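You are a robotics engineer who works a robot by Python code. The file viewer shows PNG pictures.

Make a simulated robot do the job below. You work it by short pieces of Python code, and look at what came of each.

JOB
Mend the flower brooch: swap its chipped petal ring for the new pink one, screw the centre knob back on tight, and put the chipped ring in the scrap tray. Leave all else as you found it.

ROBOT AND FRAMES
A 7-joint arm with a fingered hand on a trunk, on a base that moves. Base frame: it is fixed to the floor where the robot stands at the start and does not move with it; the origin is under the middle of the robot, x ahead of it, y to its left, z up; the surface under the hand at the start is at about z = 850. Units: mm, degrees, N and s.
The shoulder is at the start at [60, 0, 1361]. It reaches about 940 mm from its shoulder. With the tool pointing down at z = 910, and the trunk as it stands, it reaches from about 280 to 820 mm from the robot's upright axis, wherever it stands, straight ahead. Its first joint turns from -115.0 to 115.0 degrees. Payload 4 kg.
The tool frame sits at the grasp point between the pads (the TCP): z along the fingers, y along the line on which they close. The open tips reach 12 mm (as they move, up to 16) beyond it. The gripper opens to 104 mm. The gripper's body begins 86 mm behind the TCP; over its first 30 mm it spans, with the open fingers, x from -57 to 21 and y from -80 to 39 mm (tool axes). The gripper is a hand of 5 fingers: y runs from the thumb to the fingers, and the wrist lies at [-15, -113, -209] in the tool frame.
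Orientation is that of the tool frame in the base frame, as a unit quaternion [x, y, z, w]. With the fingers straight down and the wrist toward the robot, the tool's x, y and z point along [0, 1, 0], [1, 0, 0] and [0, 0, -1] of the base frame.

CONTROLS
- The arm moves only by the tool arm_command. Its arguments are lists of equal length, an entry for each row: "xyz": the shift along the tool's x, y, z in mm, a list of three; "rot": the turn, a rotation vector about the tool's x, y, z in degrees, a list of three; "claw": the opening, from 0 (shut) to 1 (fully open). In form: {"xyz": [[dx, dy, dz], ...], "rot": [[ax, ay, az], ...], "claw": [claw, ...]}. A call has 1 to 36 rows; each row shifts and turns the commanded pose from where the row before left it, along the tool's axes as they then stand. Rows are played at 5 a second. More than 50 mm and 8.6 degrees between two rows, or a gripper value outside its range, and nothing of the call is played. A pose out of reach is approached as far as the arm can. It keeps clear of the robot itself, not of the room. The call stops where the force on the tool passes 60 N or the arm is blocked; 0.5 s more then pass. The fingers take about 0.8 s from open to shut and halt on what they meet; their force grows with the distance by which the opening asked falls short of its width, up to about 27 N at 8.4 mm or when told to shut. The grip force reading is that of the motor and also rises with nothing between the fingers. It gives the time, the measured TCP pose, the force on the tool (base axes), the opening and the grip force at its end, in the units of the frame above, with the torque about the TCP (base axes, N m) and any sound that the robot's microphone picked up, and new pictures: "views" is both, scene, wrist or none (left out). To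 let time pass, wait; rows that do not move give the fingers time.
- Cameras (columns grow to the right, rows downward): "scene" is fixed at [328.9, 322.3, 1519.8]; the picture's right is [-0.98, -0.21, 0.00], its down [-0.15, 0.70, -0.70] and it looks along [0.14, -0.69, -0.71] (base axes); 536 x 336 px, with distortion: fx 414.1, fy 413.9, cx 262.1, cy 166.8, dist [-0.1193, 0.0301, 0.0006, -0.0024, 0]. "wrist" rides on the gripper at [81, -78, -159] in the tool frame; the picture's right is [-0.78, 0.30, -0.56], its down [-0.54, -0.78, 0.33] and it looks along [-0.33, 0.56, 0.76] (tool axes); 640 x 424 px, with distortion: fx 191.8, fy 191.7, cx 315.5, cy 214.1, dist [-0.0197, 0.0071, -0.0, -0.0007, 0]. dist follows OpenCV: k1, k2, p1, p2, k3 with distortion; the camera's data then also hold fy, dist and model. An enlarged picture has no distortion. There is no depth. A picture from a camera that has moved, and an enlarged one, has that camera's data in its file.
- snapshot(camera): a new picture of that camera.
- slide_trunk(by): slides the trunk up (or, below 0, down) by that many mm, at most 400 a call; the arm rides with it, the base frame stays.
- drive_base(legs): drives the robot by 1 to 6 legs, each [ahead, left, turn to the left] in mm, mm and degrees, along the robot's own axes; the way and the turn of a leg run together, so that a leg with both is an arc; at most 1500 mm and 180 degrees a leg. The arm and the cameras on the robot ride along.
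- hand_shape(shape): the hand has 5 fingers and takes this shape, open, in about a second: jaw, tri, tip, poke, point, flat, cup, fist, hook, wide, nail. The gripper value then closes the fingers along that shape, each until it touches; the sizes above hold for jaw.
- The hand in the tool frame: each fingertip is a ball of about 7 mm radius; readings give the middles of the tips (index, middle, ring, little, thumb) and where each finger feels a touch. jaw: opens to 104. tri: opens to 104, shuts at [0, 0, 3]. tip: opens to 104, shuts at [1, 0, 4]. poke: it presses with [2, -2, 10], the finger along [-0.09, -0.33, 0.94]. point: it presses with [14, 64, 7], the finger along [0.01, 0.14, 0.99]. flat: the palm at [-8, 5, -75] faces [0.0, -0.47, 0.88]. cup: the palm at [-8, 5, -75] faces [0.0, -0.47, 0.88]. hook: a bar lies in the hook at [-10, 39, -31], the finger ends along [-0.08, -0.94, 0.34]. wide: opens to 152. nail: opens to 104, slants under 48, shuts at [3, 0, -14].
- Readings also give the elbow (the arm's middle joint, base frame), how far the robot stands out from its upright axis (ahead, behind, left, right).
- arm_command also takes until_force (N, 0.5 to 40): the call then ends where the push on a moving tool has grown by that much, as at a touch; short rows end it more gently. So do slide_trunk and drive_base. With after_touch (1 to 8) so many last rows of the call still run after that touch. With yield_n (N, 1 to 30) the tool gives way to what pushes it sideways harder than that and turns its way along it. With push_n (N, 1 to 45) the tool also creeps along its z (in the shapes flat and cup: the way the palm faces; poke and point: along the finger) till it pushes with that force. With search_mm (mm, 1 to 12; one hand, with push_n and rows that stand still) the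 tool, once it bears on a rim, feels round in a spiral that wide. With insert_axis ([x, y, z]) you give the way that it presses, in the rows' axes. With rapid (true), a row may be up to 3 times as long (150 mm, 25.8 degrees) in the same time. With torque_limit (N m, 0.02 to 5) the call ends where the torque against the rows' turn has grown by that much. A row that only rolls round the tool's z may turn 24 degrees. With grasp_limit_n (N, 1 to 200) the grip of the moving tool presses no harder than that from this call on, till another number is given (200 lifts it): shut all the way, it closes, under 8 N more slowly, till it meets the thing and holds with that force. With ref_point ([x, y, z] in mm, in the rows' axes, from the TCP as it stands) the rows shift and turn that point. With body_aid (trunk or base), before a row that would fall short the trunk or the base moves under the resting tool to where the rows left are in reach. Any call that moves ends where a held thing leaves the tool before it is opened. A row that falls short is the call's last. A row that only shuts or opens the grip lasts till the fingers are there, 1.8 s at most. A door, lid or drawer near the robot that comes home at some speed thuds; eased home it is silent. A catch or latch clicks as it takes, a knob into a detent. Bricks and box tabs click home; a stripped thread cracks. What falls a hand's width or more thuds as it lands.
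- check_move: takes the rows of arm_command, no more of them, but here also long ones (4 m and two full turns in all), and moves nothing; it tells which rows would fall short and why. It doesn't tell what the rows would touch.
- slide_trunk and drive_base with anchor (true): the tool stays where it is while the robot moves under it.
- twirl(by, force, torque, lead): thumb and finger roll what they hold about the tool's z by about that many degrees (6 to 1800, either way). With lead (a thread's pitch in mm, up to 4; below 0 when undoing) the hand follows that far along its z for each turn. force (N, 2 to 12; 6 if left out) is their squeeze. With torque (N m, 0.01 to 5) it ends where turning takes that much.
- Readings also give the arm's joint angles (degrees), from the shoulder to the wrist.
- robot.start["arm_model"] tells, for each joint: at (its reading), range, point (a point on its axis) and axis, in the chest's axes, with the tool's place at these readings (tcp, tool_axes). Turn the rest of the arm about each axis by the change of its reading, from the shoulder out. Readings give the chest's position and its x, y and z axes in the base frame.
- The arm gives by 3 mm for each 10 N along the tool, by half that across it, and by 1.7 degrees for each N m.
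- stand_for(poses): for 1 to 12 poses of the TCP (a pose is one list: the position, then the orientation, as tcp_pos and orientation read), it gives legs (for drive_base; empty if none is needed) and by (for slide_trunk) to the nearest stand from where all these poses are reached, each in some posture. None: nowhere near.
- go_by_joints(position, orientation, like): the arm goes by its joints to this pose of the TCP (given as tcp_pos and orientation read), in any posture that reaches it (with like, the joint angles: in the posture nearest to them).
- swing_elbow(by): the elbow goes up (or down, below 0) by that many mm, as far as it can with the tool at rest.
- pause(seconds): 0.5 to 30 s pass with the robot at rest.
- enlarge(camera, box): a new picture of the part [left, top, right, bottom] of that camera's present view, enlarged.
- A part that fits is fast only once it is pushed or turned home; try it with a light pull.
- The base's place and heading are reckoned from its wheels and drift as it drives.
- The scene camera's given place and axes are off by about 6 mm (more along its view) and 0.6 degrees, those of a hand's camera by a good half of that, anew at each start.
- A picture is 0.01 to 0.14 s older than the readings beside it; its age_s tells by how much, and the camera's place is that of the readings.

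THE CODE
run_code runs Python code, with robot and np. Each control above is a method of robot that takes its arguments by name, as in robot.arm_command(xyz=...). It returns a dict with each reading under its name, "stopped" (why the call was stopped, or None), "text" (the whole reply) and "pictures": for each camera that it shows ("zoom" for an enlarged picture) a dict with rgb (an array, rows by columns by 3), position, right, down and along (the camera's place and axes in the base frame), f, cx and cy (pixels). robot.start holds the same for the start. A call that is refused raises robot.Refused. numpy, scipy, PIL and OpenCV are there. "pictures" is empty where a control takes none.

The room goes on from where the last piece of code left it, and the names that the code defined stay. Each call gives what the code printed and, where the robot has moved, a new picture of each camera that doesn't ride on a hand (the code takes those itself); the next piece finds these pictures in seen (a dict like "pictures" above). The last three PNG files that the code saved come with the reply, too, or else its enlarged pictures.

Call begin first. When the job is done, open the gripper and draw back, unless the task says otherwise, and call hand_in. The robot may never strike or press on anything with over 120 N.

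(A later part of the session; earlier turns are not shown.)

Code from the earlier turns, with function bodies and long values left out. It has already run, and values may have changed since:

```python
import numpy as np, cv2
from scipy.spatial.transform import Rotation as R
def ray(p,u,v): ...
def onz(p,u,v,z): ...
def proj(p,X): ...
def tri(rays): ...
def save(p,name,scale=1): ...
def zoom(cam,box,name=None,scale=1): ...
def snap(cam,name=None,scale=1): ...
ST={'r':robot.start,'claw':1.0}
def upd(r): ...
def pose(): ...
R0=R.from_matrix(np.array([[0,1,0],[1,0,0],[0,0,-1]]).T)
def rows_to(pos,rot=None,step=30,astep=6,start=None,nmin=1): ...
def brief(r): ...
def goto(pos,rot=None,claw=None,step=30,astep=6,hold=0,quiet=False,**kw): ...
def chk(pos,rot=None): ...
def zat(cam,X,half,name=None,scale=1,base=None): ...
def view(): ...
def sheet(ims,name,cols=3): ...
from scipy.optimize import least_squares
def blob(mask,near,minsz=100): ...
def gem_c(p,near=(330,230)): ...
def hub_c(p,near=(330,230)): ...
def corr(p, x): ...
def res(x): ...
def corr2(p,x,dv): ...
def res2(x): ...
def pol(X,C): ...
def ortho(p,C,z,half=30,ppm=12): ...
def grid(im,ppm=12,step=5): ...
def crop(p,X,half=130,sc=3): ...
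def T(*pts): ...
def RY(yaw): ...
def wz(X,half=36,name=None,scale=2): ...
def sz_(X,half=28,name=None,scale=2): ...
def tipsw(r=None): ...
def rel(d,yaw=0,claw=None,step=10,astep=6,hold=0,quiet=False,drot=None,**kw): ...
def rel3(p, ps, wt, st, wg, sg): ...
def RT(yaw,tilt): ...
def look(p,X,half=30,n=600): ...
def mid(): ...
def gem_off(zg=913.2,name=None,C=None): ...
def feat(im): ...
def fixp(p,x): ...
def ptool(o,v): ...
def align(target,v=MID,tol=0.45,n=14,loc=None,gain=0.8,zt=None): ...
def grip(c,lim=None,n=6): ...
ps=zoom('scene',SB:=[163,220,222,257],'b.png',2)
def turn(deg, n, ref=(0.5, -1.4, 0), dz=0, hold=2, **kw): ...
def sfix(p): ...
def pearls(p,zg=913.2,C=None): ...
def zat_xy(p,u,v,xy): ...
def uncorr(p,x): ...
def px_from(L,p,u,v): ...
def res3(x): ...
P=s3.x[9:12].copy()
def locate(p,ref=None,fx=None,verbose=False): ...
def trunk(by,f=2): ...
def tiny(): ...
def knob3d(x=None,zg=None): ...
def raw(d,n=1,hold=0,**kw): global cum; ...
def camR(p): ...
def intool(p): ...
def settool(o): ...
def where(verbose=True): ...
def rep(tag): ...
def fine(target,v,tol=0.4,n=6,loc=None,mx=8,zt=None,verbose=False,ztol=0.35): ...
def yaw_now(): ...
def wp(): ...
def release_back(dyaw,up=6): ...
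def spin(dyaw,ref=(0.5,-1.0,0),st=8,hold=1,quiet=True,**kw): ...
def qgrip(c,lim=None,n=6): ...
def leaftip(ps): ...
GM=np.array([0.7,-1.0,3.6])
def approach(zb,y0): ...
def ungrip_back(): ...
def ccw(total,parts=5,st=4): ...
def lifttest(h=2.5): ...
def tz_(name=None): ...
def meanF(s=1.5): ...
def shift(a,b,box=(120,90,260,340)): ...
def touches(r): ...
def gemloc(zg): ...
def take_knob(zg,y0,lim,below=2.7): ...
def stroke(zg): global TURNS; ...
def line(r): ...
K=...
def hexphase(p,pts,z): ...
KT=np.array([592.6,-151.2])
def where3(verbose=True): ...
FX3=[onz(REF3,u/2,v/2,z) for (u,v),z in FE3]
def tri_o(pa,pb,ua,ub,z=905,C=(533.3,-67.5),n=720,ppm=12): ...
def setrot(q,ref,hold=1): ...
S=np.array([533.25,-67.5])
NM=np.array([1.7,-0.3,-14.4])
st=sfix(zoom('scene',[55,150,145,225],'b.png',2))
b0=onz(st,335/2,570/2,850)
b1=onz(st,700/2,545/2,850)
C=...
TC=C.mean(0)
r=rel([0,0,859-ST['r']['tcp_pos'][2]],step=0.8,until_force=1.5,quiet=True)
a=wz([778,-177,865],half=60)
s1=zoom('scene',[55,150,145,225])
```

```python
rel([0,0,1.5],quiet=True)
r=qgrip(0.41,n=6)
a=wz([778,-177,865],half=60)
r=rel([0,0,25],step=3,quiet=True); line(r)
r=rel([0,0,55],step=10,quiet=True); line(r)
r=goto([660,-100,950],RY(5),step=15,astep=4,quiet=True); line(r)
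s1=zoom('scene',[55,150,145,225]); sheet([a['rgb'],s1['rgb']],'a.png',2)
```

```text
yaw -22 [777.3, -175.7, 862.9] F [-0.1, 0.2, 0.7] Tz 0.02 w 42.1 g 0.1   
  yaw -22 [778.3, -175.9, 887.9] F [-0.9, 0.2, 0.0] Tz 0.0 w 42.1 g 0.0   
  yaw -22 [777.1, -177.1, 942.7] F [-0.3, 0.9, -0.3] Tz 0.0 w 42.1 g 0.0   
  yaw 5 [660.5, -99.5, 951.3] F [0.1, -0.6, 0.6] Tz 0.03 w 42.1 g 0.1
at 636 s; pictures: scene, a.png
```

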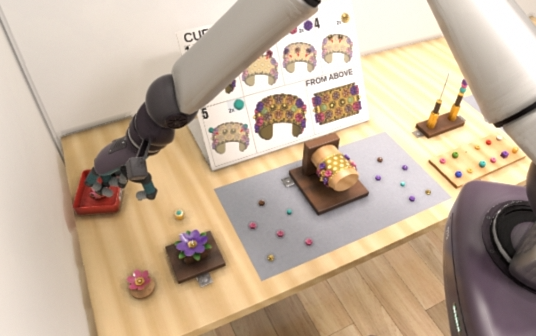

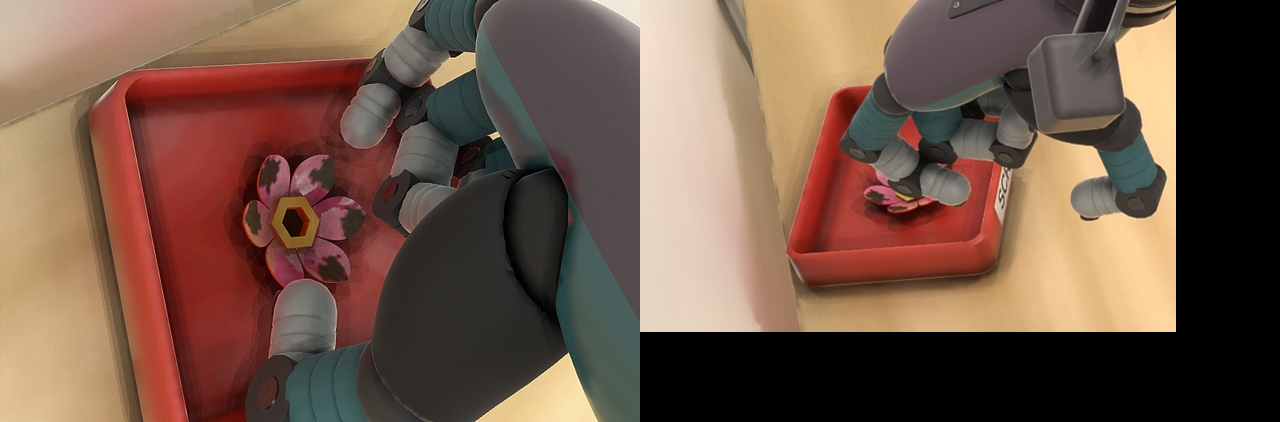

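```python
r=goto([607.5,9,935],RY(5.5),step=15,until_force=5,quiet=True); line(r)
r=goto([607.5,9,892],RY(5.5),step=8,until_force=2,hold=2,quiet=True); line(r); print(r['joint angles'])
REFN=wz([575,-5,865],half=85,name='a.png')
pz=wz(P,half=36); sheet([grid(ortho(pz,P,874,26,14),14)],'b.png',1)
print(2*proj(REFN,FX3))
```

```text
yaw 5 [607.6, 9.6, 934.3] F [0.6, -0.4, -0.9] Tz 0.0 w 42.1 g 0.1   
  yaw 6 [608.2, 6.9, 891.8] F [0.0, 0.4, 0.1] Tz 0.0 w 42.1 g 0.0   
[-5.1, 55.6, -9.6, 100.0, -37.5, -15.9, 36.4]
[[ 579.62  570.76]
 [ 875.8   496.37]
 [ 617.16 1139.11]
 [ 467.82  802.05]
 [ 472.83  964.18]
 [ 527.72  860.52]
 [ 576.68  765.17]
 [ 587.16  915.19]
 [1223.25  953.41]]
at 645 s; pictures: scene, a.png, b.png
```

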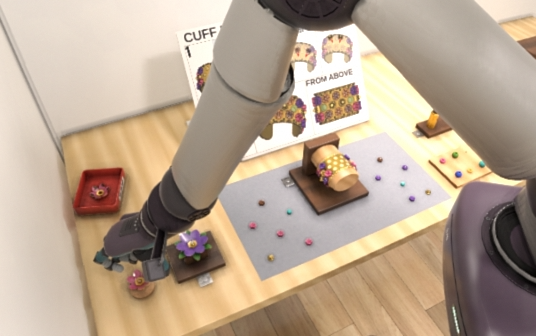

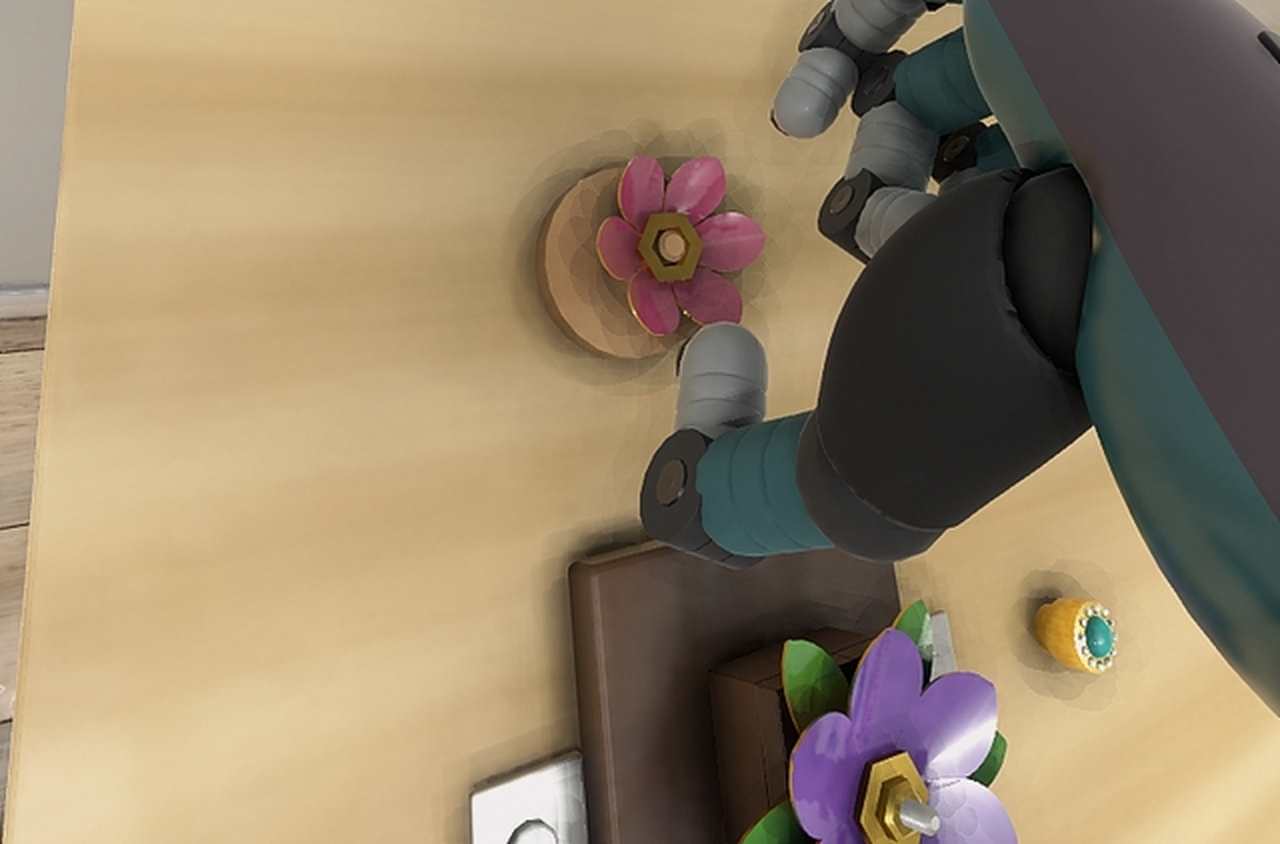

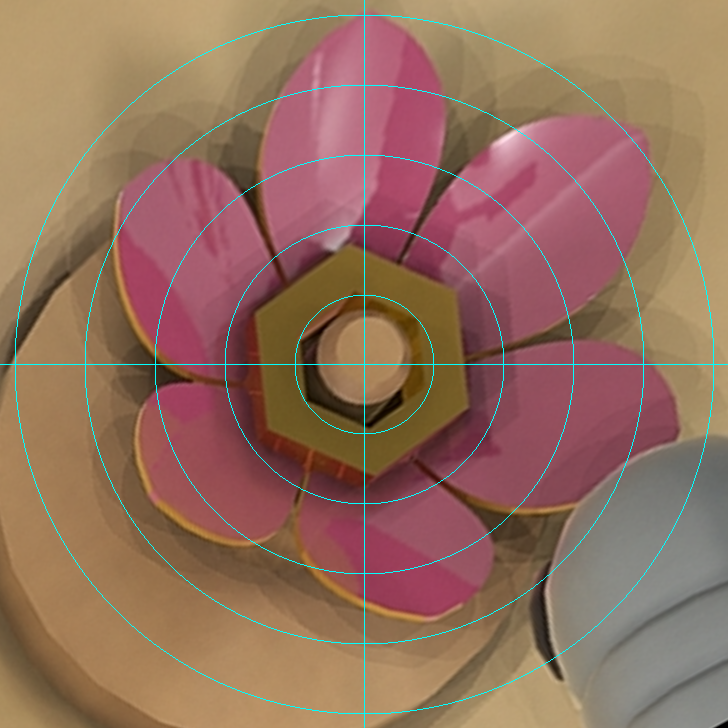

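```python
FEN=[((670,246),874),((632,158),880),((598,240),880),((765,240),880),((660,334),880),((572,568),855),((472,793),852),((581,752),853),((1100,637),866.7),((785,642),891)]
FXN=[onz(REFN,u/2,v/2,z) for (u,v),z in FEN]
LOGN=[]
def whereN(verbose=True):
    p=wz([575,-5,865],half=85); z0=settool(dict(p))['tcp']; o,x=locate(p,REFN,FXN,verbose=verbose); o=settool(o); LOGN.append(o['tcp']-0.5*(p['tcp']+z0))
    if verbose: print('tcp true',o['tcp'],'read',p['tcp'],'rv',(R.from_quat(o['q'])*R0.inv()).as_rotvec(degrees=True))
    return o,x
for d in ([0,0,-3],[0,0,3],[0,0,-3],[0,0,-3],[0,0,-3],[0,0,-2]):
    rel(d,hold=1,quiet=True); o,x=whereN(False)
print(np.mean(LOGN,0),np.std(LOGN,0))
dz=-np.mean(LOGN,0)[2]-0.1
REFN['position']=REFN['position']+[0,0,dz]; FXN=[onz(REFN,u/2,v/2,z) for (u,v),z in FEN]
pz2=dict(pz); pz2['position']=pz['position']+[0,0,dz]
HN=onz(pz2,*proj(pz,[P[0]+0.3,P[1]+0.12,874])[0],873.9)[:2]; print(HN)
o,x=whereN()
o,x=fine(HN,NM,n=4,loc=whereN)
r=rel([0,0,885.6-ptool(o,NM)[2]],step=1,until_force=1.5,quiet=True); line(r)
o,x=fine(HN,NM,n=5,loc=whereN,zt=885.6)
SBN=[112,262,170,298]
a=wz(P+[0,0,5]); s1=zoom('scene',SBN); sheet([a['rgb'],s1['rgb']],'a.png',2)
```

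```text
[0.53 0.09 0.2 ] [0.32 0.14 0.28]
[607.27  10.93]
9 feat, corr [ 0.37 -0.34  0.13 -0.01 -0.02  0.11] rms 0.36
tcp true [606.92   7.32 880.95] read [606.3   7.  881. ] rv [-0.3   0.04  5.59]
fine: 1 err [-0.14  0.15  0.  ] at [607.41  10.78 895.63]
  yaw 6 [608.0, 9.3, 872.3] F [0.3, 1.0, -0.9] Tz -0.01 w 42.1 g 0.1   
fine: 2 err [0.33 0.17 0.31] at [606.95  10.76 885.29]
at 653 s; pictures: scene, a.png
```

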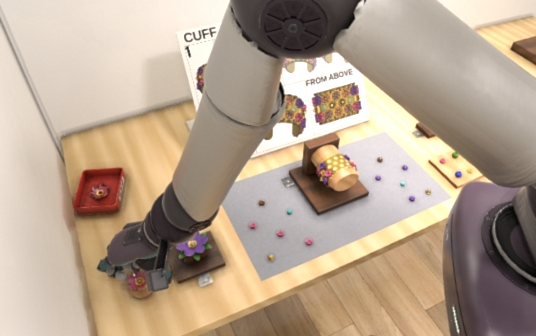

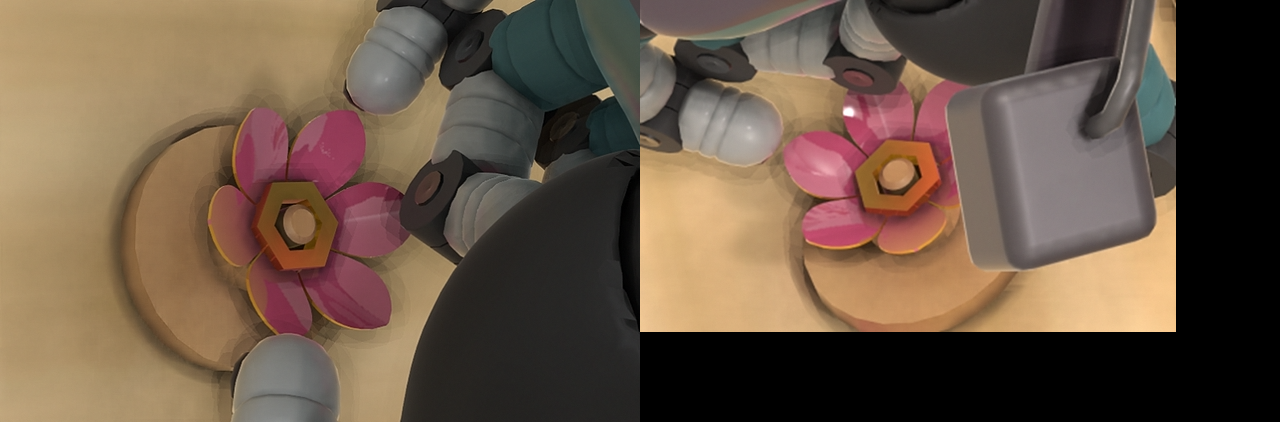

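```python
ims=[]
for c in (0.365,0.33,0.295):
    r=qgrip(c,3,n=3); print('     ',r['fingertips'][0],r['fingertips'][4]); ims+=[wz(P+[0,0,5])['rgb'],zoom('scene',SBN)['rgb']]
    if all(t is not None for t in touches(r)) and r['grip_force']>1.5: break
sheet(ims[-2:],'a.png',2)
```

```text
yaw 6 [606.6, 9.4, 870.8] F [0.3, -1.1, -0.2] Tz -0.01 w 37.9 g 0.0   
      [2.3, 25.2, -12.6] [1.4, -26.9, -15.5]
  yaw 6 [606.4, 9.3, 871.0] F [-0.4, -0.6, 1.5] Tz -0.01 w 36.4 g 2.8  [[3.1, 22.0, -9.4], [1.7, -20.4, -9.0]] 
      [2.3, 24.9, -14.5] [2.1, -25.1, -15.2]
at 655 s; pictures: scene, a.png
```

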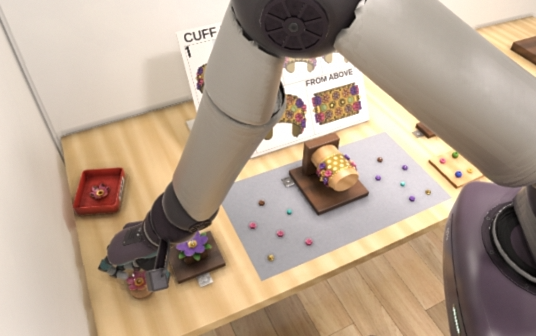

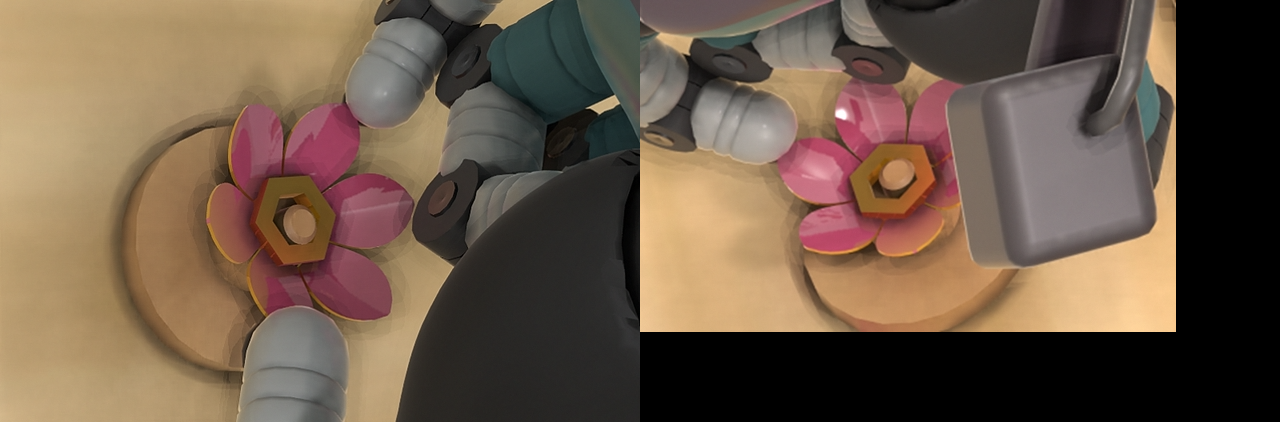

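```python
r=qgrip(0.15,3,n=4)
ims=[]
for h in (2,2,4):
    r=rel([0,0,h],step=0.5,hold=1,quiet=True); line(r); print('     ',r['fingertips'][0],r['fingertips'][4]); ims+=[wz(P+[0,0,5])['rgb'],zoom('scene',SBN)['rgb']]
    if r['stopped']: break
sheet(ims[-2:],'a.png',2)
```

```text
yaw 6 [606.4, 9.4, 871.0] F [-0.3, -0.7, 1.5] Tz -0.03 w 36.2 g 2.9  [[3.0, 21.7, -9.1], [1.8, -19.6, -8.3]] 
  yaw 6 [605.9, 9.0, 872.5] F [-0.6, -0.5, -0.1] Tz 0.0 w 36.1 g 2.8  [[2.7, 22.1, -8.1], [2.1, -18.6, -8.9]] 
      [2.3, 24.9, -14.5] [2.1, -25.1, -15.2]
  yaw 6 [606.7, 8.8, 874.1] F [0.1, -0.2, 0.5] Tz 0.03 w 36.1 g 3.3  [[2.7, 22.5, -8.1], [2.1, -19.2, -9.4]] 
      [2.3, 24.9, -14.5] [2.1, -25.1, -15.2]
  yaw 6 [608.1, 8.3, 878.8] F [0.1, 0.7, 0.2] Tz -0.03 w 36.1 g 3.7  [[3.9, 22.0, -8.3], [1.3, -19.3, -9.2]] 
      [2.3, 24.9, -14.5] [2.1, -25.1, -15.2]
at 660 s; pictures: scene, a.png
```

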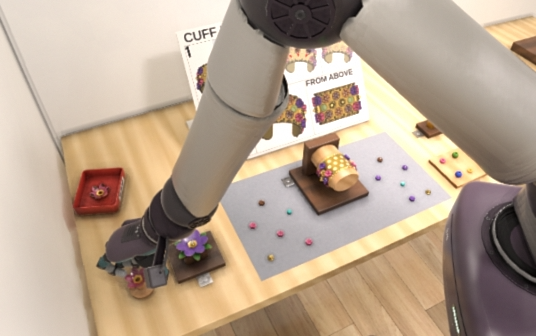

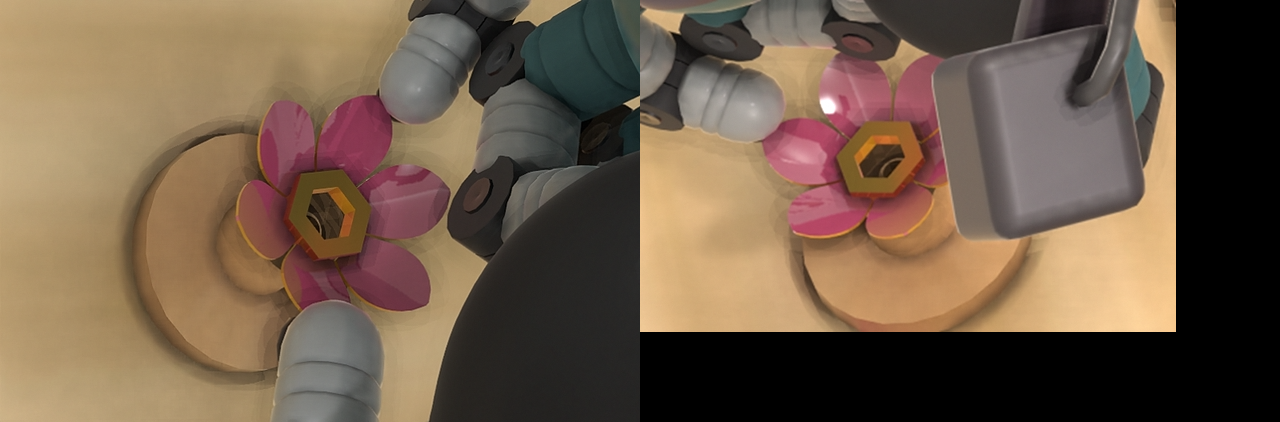

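```python
r=rel([0,0,62],step=5,quiet=True); line(r)
r=goto([533,-69.5,940],RY(3.5),step=8,quiet=True); line(r)
r=goto([533,-69.5,920],None,step=4,hold=2,quiet=True); line(r)
o,x=where3()
HUBT=np.array([2.3,1.0,-2.3])
Xh=ptool(o,HUBT); print(Xh)
p=fixp(wz(Xh+[0,0,-4]),x); ps=sfix(zoom('scene',[163,212,222,249]))
OA,OB=ortho(p,Xh[:2],Xh[2],30,12),ortho(ps,Xh[:2],Xh[2],30,12)
sheet([OA,OB],'a.png',2)
```

```text
yaw 6 [605.6, 8.3, 941.9] F [-0.4, 0.0, -0.4] Tz 0.0 w 36.1 g 3.0  [[3.6, 21.7, -8.0], [1.8, -19.5, -8.9]] 
  yaw 4 [535.0, -69.7, 940.1] F [-0.3, -0.2, -0.7] Tz 0.0 w 36.1 g 3.2  [[2.9, 21.9, -7.6], [1.8, -18.9, -9.1]] 
  yaw 4 [531.3, -69.2, 919.0] F [0.9, -0.4, 0.0] Tz -0.03 w 36.1 g 2.6  [[3.2, 21.8, -7.9], [2.2, -18.4, -8.0]] 
9 feat, corr [-0.54  0.79 -0.25 -0.12  0.02 -0.  ] rms 0.02
tcp true [531.97 -69.44 919.1 ] read [531.3 -69.2 919. ] rv [0.09 0.15 4.01]
[532.81 -67.08 921.41]
at 668 s; pictures: scene, a.png
```

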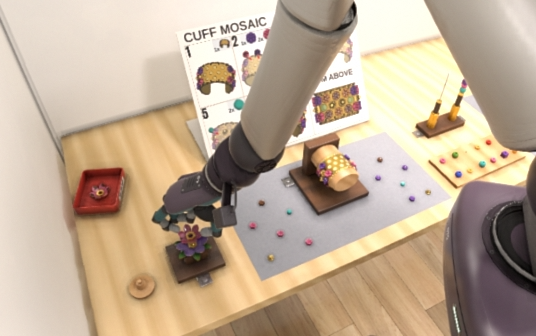

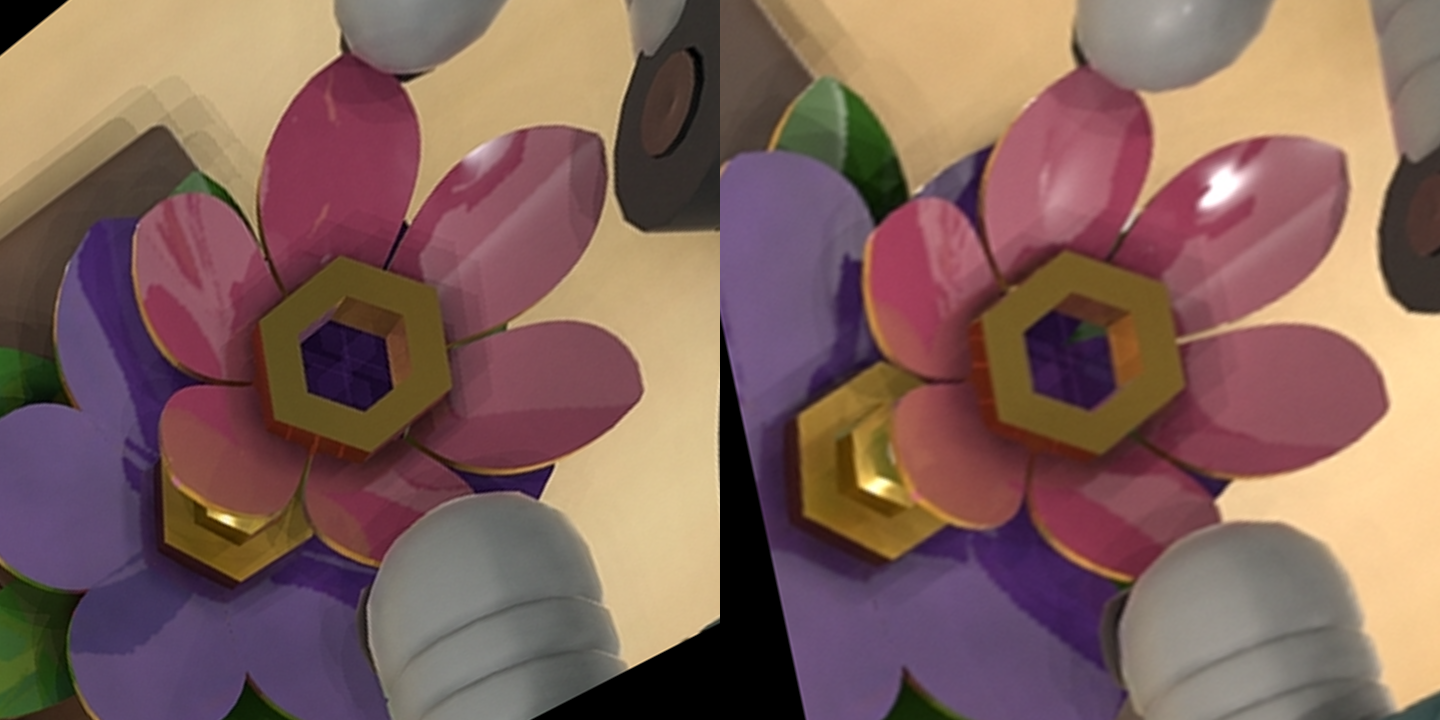

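```python
def opx(p,u,C,z,n=720,ppm=12): return proj(p,[C[0]-(u[1]-n/2+.5)/ppm,C[1]-(u[0]-n/2+.5)/ppm,z])[0]
def ringpts(ks,r,h): return np.array([[r*np.cos(np.radians(60*k)),r*np.sin(np.radians(60*k)),h] for k in ks])
Mod=np.vstack([ringpts([0,-1,-2,3,2,1],8.45,0),ringpts([0,-1,-2,2,1],21.3,6.0)])
UA=[(340,255),(437,289),(452,386),(371,451),(273,419),(258,320),(352,55),(600,135),(643,390),(180,485),(138,222)]
UB=[(1063,251),(1168,285),(1186,386),(1100,455),(997,421),(979,319),(1085,69),(1343,150),(1389,400),(903,490),(868,238)]
UA=np.array([opx(p,u,Xh,Xh[2]) for u in UA]); UB=np.array([opx(ps,(u[0]-720,u[1]),Xh,Xh[2]) for u in UB])
wt=np.r_[np.ones(6)/0.12,np.ones(5)/0.35][:,None]
def fr(x):
    X=R.from_rotvec([x[3],x[4],0],degrees=True).apply(R.from_euler('z',x[5],degrees=True).apply(Mod))+x[:3]
    return np.r_[((proj(p,X)-UA)*190/p['f']*wt).ravel(),((proj(ps,X+np.r_[x[6:8],0])-UB)*735/ps['f']*wt).ravel(),x[6:8]/0.3,(x[2]-(o['tcp'][2]+2.0))/0.6]
sr=least_squares(fr,np.r_[Xh,0,0,9,0,0]); print(sr.x,np.sqrt(np.mean(sr.fun**2)))
qh=R.from_quat(o['q']); Rring=R.from_rotvec([sr.x[3],sr.x[4],0],degrees=True)*R.from_euler('z',sr.x[5],degrees=True)
HUBT=qh.inv().apply(sr.x[:3]-o['tcp']); RINGT=qh.inv()*Rring; print('hub in tool',HUBT)
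```

```text
[533.51 -66.9  921.13  -5.83   0.94   8.38  -0.    -0.58] 1.3044704622453067
hub in tool [ 2.43  1.71 -2.03]
at 668 s; pictures: none, as the robot has not moved
```

```python
def setrot2(q,ref,loc,hold=1):
    o,_=loc(False); q0=R.from_quat(o['q']); rv=(q0.inv()*q).as_rotvec(degrees=True); n=int(np.ceil(np.linalg.norm(rv)/2))
    return upd(robot.arm_command(xyz=[[0,0,0]]*(n+hold),rot=[(rv/n).tolist()]*n+[[0,0,0]]*hold,claw=[ST['claw']]*(n+hold),ref_point=[float(v) for v in ref]))
QG=R.from_euler('z',3.2,degrees=True)*RINGT.inv()
r=setrot2(QG,HUBT,where3); line(r)
o,x=fine(S,HUBT,n=5,loc=where3,zt=912,mx=4,tol=0.5)
o,x=where3(); Xh=ptool(o,HUBT); print(Xh,(R.from_quat(o['q'])*RINGT).as_rotvec(degrees=True))
p=fixp(wz(Xh+[0,0,-4]),x); ps=sfix(zoom('scene',[163,216,222,253]))
sheet([grid(ortho(p,S,Xh[2],27,13),13),grid(ortho(ps,S,Xh[2],27,13),13)],'a.png',2)
```

```text
yaw -2 [531.3, -68.9, 918.9] F [-0.2, -0.4, -0.1] Tz -0.02 w 35.9 g 3.1  [[2.7, 21.2, -8.1], [3.2, -18.7, -8.5]] 
fine: 3 err [-0.32  0.28 -0.03] at [533.57 -67.78 912.03]
7 feat, corr [-0.57 -0.99 -0.81 -0.04  0.   -0.01] rms 0.08
tcp true [531.84 -69.94 909.74] read [532.1 -70.3 911.6] rv [ 5.89 -1.28 -1.56]
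[533.57 -67.78 912.04] [0.06 0.   2.81]
at 671 s; pictures: scene, a.png
```

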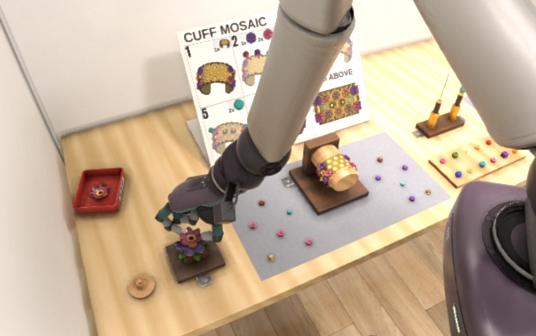

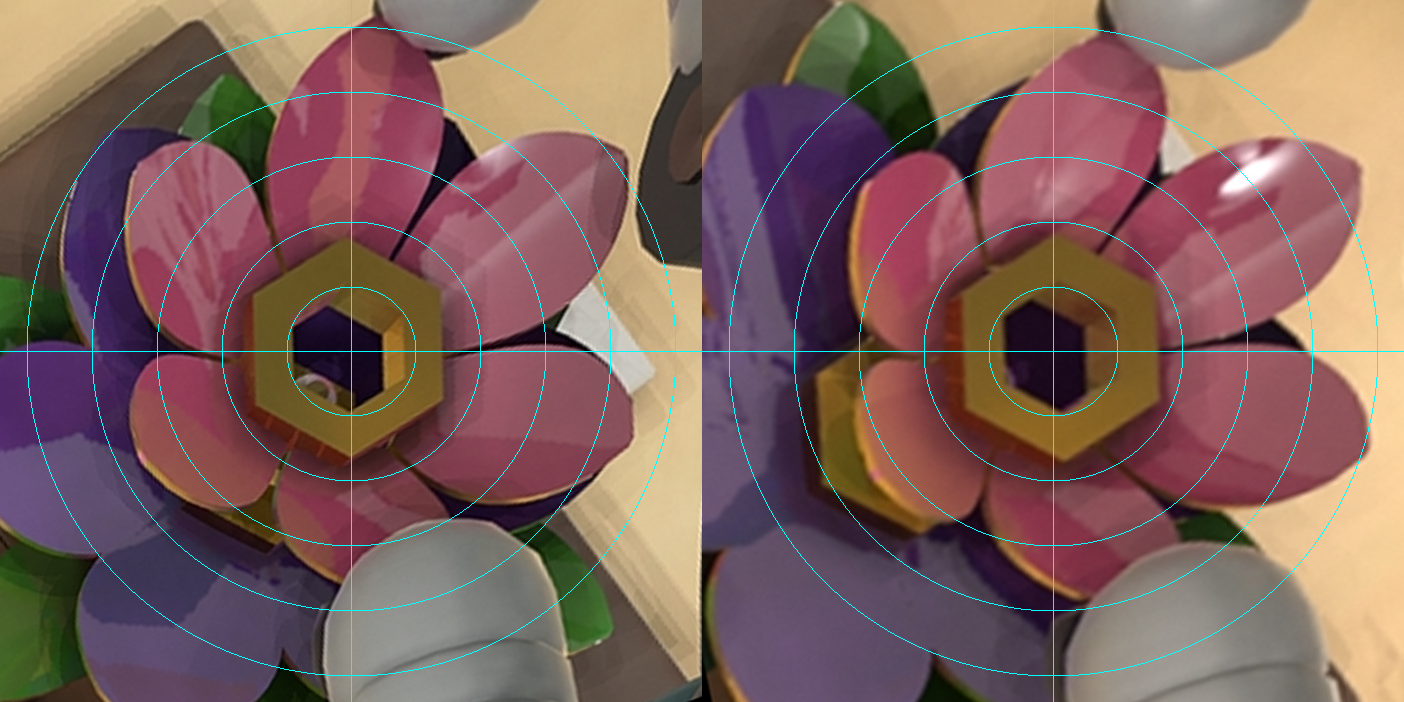

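```python
r=upd(robot.arm_command(xyz=[[0,0,0]]*2,rot=[R.from_quat(o['q']).inv().apply([0,0,2.0]).tolist(),[0,0,0]],claw=[ST['claw']]*2,ref_point=HUBT.tolist()))
HUBT=HUBT+[0.2,0.2,0]
o,x=fine(S,HUBT,n=3,loc=where3,mx=2,tol=0.5)
r=rel([0,0,902.5-ptool(o,HUBT)[2]],step=0.7,until_force=1.5,quiet=True); line(r)
o,x=fine(S,HUBT,n=4,loc=where3,mx=1,tol=0.3)
Xh=ptool(o,HUBT); print(Xh)
p=fixp(wz(Xh+[0,0,-4]),x); ps=sfix(zoom('scene',SB))
sheet([grid(ortho(p,S,Xh[2],18,20),20),grid(ortho(ps,S,Xh[2],18,20),20)],'a.png',2)
```

```text
fine: 1 err [-0.41 -0.09  0.  ] at [533.66 -67.41 911.58]
  yaw 0 [532.0, -71.0, 900.1] F [0.1, -0.2, -0.4] Tz 0.0 w 35.6 g 3.0  [[3.8, 20.9, -6.8], [1.6, -19.4, -9.4]] 
fine: 4 err [-0.14  0.52  0.  ] at [533.39 -68.02 902.68]
[533.39 -68.02 902.68]
at 677 s; pictures: scene, a.png
```

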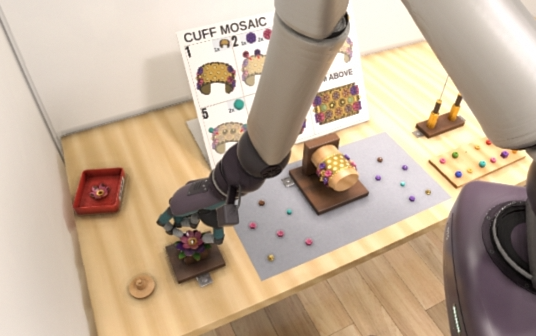

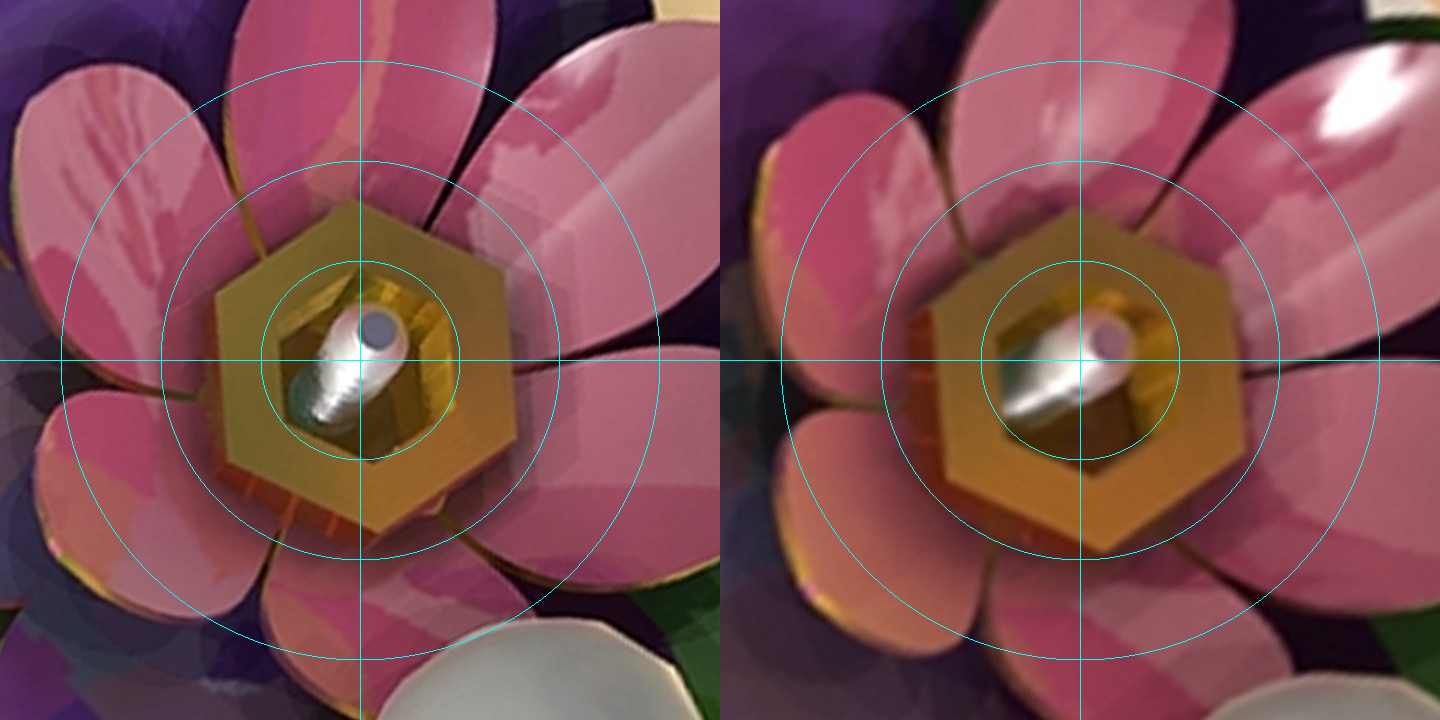

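```python
rel([0.6,0.3,0],hold=1,quiet=True)
r=rel([0,0,-6],step=0.3,until_force=1.5,quiet=True); line(r)
print(meanF(1)); o,x=where3(); Xh=ptool(o,HUBT); print(Xh)
p=fixp(wz(Xh),x); ps=sfix(zoom('scene',SB))
sheet([grid(ortho(p,S,898.2,30,12),12),grid(ortho(ps,S,898.2,30,12),12)],'a.png',2)
```

```text
stop: stopped in row 19: the force on the tool changed by as much as was asked; the commanded pose now lies on the row's line, as far along as the tool got | pos [534.2, -70.0, 895.9] rv [ 6.   -1.13  0.41] F [0.3, 0.2, 2.7] T [-0.01, -0.01, 0.03] w 34.7 g 2.9
    touch: [[2.8, 21.2, -7.9], -, -, -, [1.7, -19.9, -8.8]]
    joints allow a turn about the tool's z of: [220.0, -330.0]
    stopped in row 19: the force on the tool changed by as much as was asked; the commanded pose now lies on the row's line, as far along as the tool got
  yaw 0 [534.2, -70.0, 895.9] F [0.3, 0.2, 2.7] Tz 0.03 w 34.7 g 2.9 stopped in row 19: the force on the tool changed by as much as was asked; the commanded pose now lies on the row's line, as far along as the tool got [[2.8, 21.2, -7.9], [1.7, -19.9, -8.8]] 
[ 0.08 -0.63  1.66]
7 feat, corr [-0.44  0.19 -0.95 -0.02  0.07 -0.02] rms 0.13
tcp true [532.57 -69.82 895.72] read [534.2 -70.  895.9] rv [ 5.77 -1.06  0.47]
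[534.42 -67.39 898.04]
at 683 s; pictures: scene, a.png
```

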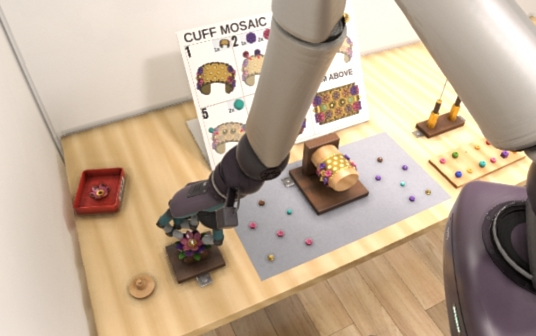

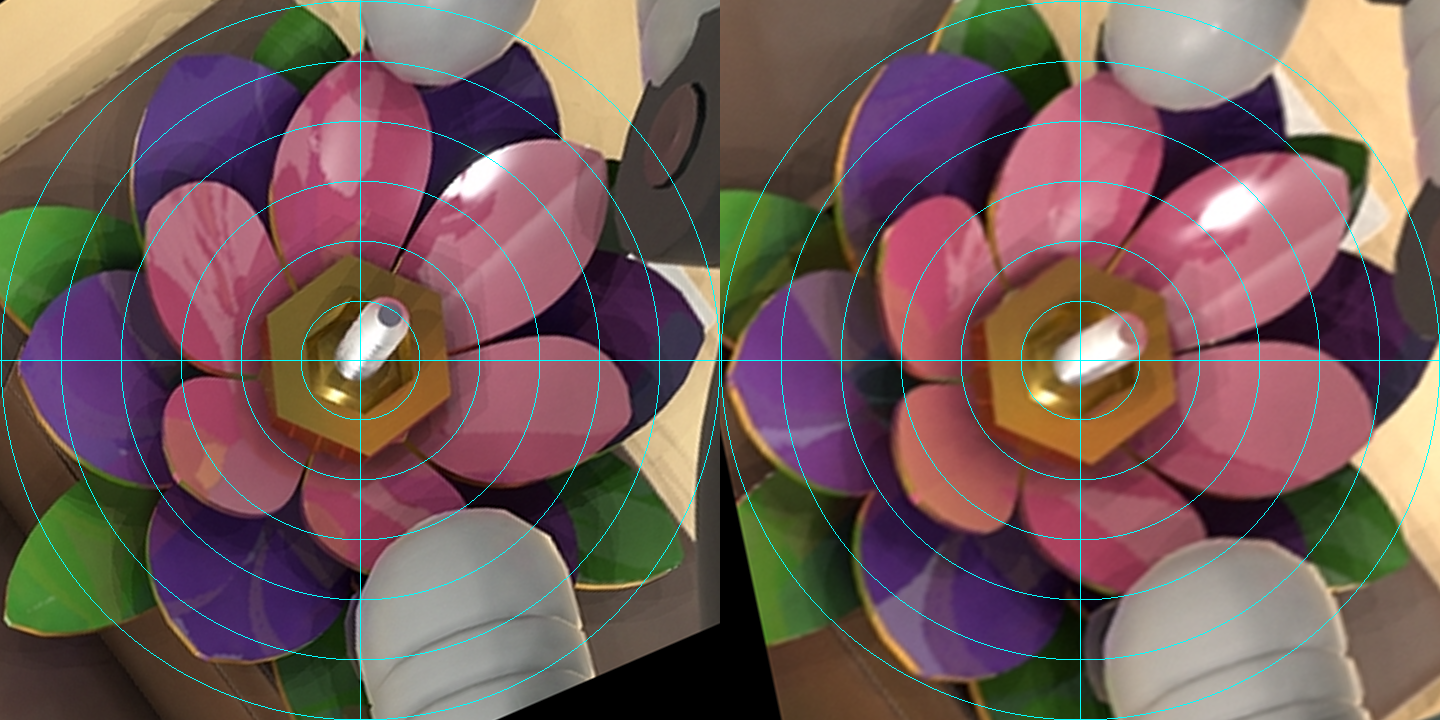

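```python
for c in (0.37,0.42): r=qgrip(c,n=4)
r=rel([0,0,12],step=2,quiet=True); line(r)
r=rel([0,0,25],step=8,quiet=True)
r=goto([534,-67.5,935],RY(36),astep=5,quiet=True,hold=1)
o,x=where()
p=fixp(wz([533,-67,900]),x); ps=sfix(zoom('scene',SB))
OA,OB=ortho(p,[533.3,-67.5],898.2,30,12),ortho(ps,[533.3,-67.5],898.2,30,12)
sheet([OA,OB],'a.png',2)
```

```text
yaw 0 [534.1, -70.0, 896.1] F [0.7, 0.2, 0.4] Tz -0.02 w 38.5 g 0.0   
  yaw 0 [534.1, -70.0, 896.0] F [0.8, 0.5, 0.8] Tz 0.0 w 43.3 g 0.0   
  yaw 0 [532.5, -69.6, 907.8] F [-1.4, -0.1, 0.8] Tz 0.02 w 43.3 g 0.1   
7 feat, corr [-0.38 -0.14 -0.19 -0.01  0.01  0.03] rms 0.04
tcp true [532.86 -68.09 933.64] read [533.9 -68.9 934.2] rv [-0.13 -0.11 36.11]
at 690 s; pictures: scene, a.png
```

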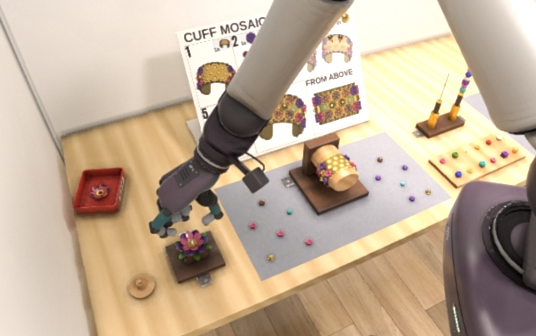

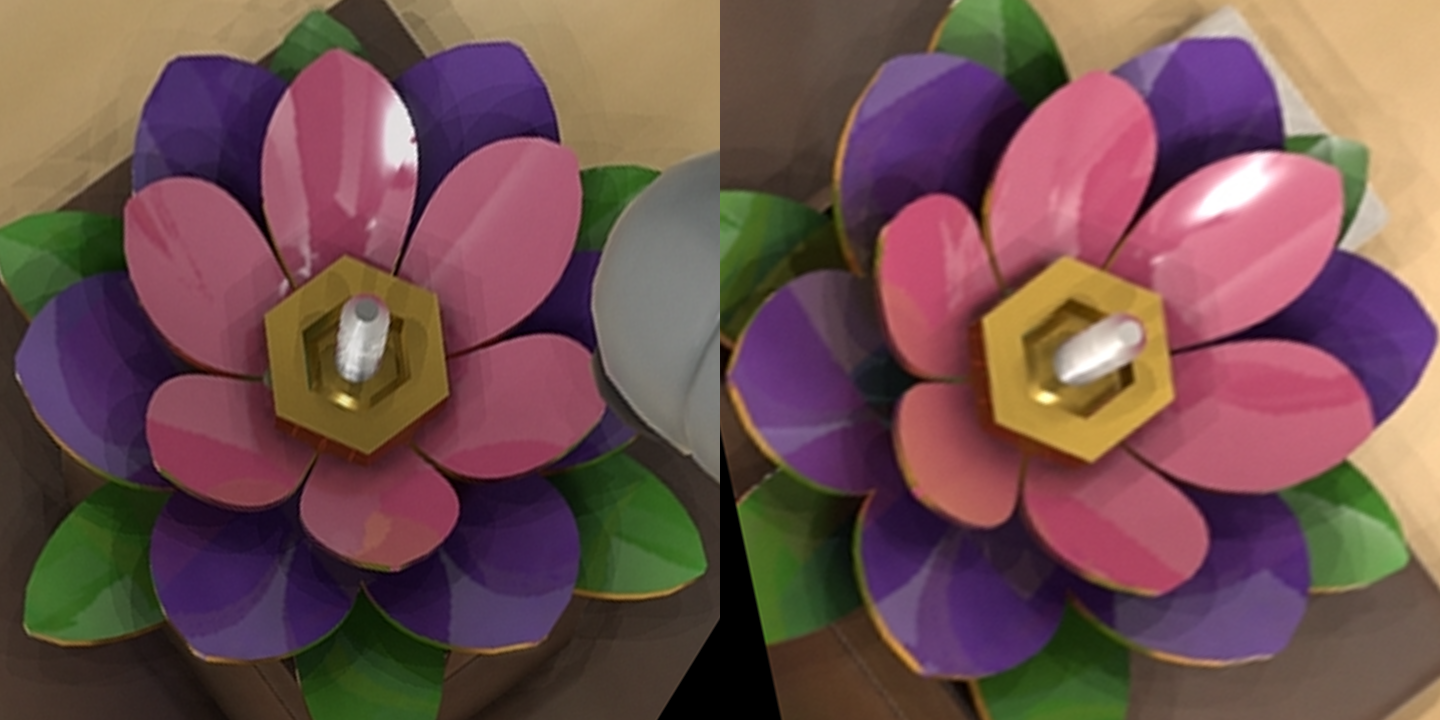

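```python
print('stud',tri_o(p,ps,(366,312),(410,330),z=898.2),'hub',tri_o(p,ps,(357,355),(358,359),z=898.2))
STUD=tri_o(p,ps,(366,312),(410,330),z=898.2)[0]
rel([0,0,15],quiet=True)
r=upd(robot.hand_shape(shape='tip')); ST['claw']=1.0
qgrip(0.25,n=7)
goto([593,-151,945],RY(36),step=15,quiet=True)
r=goto([593,-151,884],RY(36),step=8,until_force=3,quiet=True,hold=1); line(r)
KB=K.copy(); K=KT.copy()
loc=gemloc(866.7)
o,x=fine(K,GM,loc=loc,tol=0.4,n=4)
r=rel([0,0,864.5-ptool(o,GM)[2]],step=2,until_force=2,quiet=True); line(r)
o,x=fine(K,GM,loc=loc,zt=863.2,tol=0.4,ztol=0.5,n=5)
a0=tz_(); s0=sz_([KT[0],KT[1],862],half=20)
r=qgrip(0,6,n=8); print(r['fingertips'])
a=tz_(); s1=sz_([KT[0],KT[1],862],half=20)
sheet([a0['rgb'],s0['rgb'],a['rgb'],s1['rgb']],'a.png',2)
```

```text
stud (array([533.33, -67.38, 904.99]), [0.11924472587630797, 0.11924472587621224]) hub (array([533.32, -67.2 , 898.61]), [0.11597659823432152, 0.11597659823425356])
  yaw 36 [534.1, -66.8, 948.5] F [-0.1, 0.5, 0.1] Tz 0.01 w 26.9 g 0.0   
  yaw 36 [592.8, -151.5, 884.4] F [0.7, -1.3, 0.2] Tz -0.01 w 26.9 g 0.1   
fine: 2 err [ 0.27 -0.23  0.  ] at [ 592.33 -150.97  881.37]
  yaw 36 [592.7, -151.3, 868.0] F [-0.1, -0.1, 0.1] Tz -0.02 w 26.9 g 0.2   
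fine: 2 err [-0.29 -0.25  0.02] at [ 592.89 -150.95  863.18]
  yaw 36 [594.4, -151.0, 866.8] F [-0.8, -0.2, -0.4] Tz 0.03 w 13.7 g 6.0  [[0.2, 8.6, 3.9], [-0.1, -8.5, 3.0]] 
[[1.0, 12.5, 4.2], [-7.4, -2.2, -59.0], [-25.1, -4.9, -64.8], [-36.6, -5.4, -71.1], [-0.2, -13.9, 2.9]]
at 708 s; pictures: scene, a.png
```

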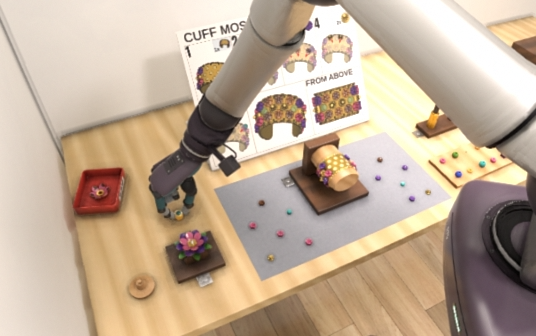

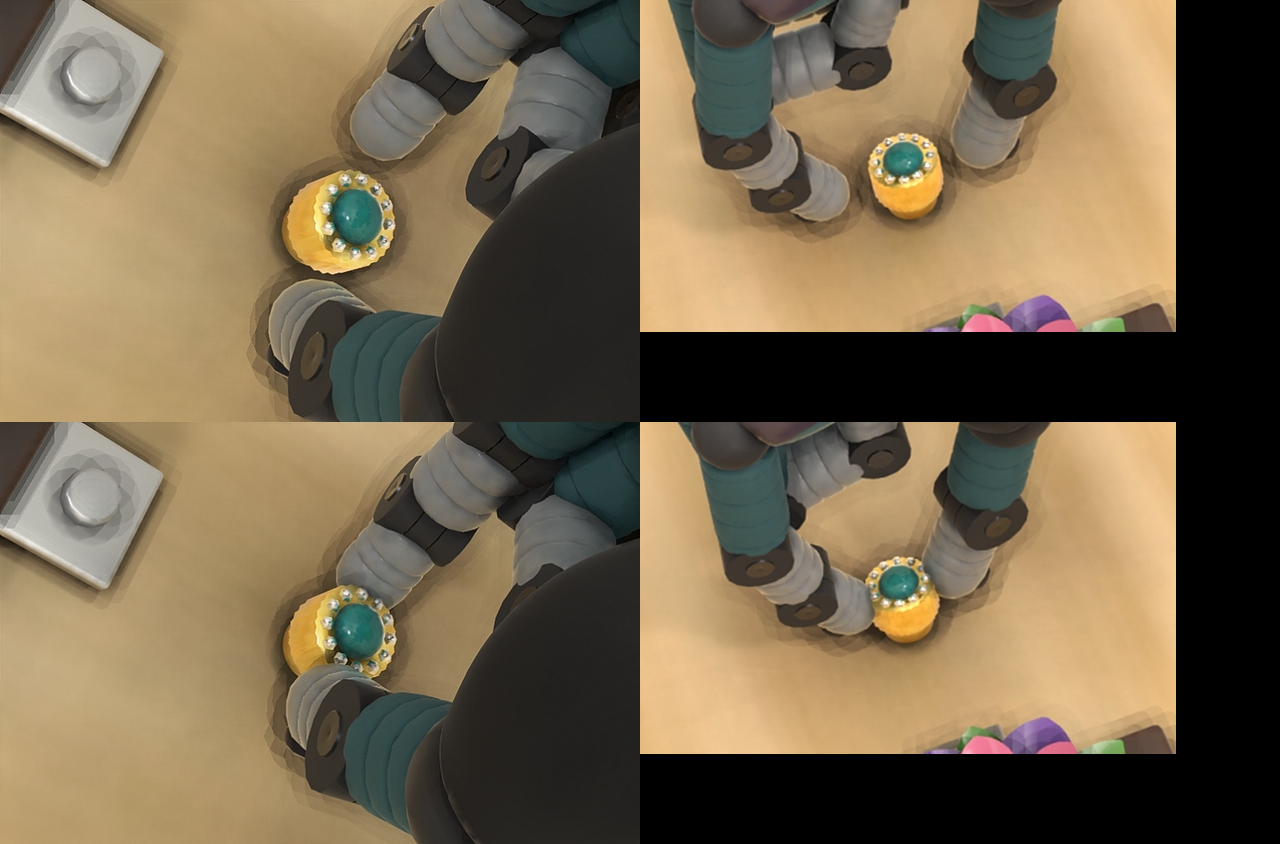

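```python
r=rel([0,0,10],step=2,quiet=True); r=rel([0,0,72],step=10,quiet=True); line(r)
r=goto([534,-67.5,948],None,step=10,quiet=True); r=goto([534,-67.5,930],None,step=5,hold=2,quiet=True); line(r)
K=STUD[:2].copy()
SB2=[163,214,222,251]
def knobview(name='a.png',axis=None):
    o,x=where(False); zg=o['tcp'][2]
    p=fixp(wz([K[0],K[1],zg-8]),x); ps=sfix(zoom('scene',SB2))
    u,v,_=gem_c(p,proj(p,[K[0],K[1],zg])[0]); u2,v2,_=gem_c(ps,proj(ps,[K[0],K[1],zg])[0])
    X,e=tri([ray(p,u,v),ray(ps,u2,v2)]); q=R.from_quat(o['q'])
    print('gem',X,np.round(e,2),'in tool',q.inv().apply(X-o['tcp']))
    ax=np.array([0,0,1.]) if axis is None else np.array(axis)/np.linalg.norm(axis)
    e1=np.cross(ax,[0,1,0]); e1/=np.linalg.norm(e1); e2=np.cross(ax,e1); th=np.linspace(0,2*np.pi,60)[:,None]
    ims=[]
    for pp in (p,ps):
        L=look(pp,X-[0,0,9],17,700); im=L['rgb'].copy()
        for rr,h in ((8.75,1.1),(8.75,11.4),(6.5,16.5)):
            U=proj(L,X-h*ax+rr*(np.cos(th)*e1+np.sin(th)*e2))
            for a_ in U: cv2.circle(im,tuple(np.round(a_).astype(int)),1,(0,0,255),-1)
        ims.append(im)
    sheet(ims,name,2); return X,o,p,ps
X,o,p,ps=knobview()
```

```text
yaw 36 [593.5, -152.2, 948.1] F [-0.1, -0.7, -0.6] Tz 0.0 w 13.7 g 6.2  [[0.7, 7.9, 3.8], [-0.2, -7.7, 2.5]] 
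  yaw 36 [535.1, -67.5, 929.2] F [-0.4, 0.2, -0.6] Tz -0.02 w 13.7 g 6.0  [[-0.4, 7.9, 4.0], [0.1, -8.2, 3.1]] 
gem [533.13 -66.95 930.83] [0.07 0.07] in tool [ 1.49 -0.32 -0.92]
at 715 s; pictures: scene, a.png
```

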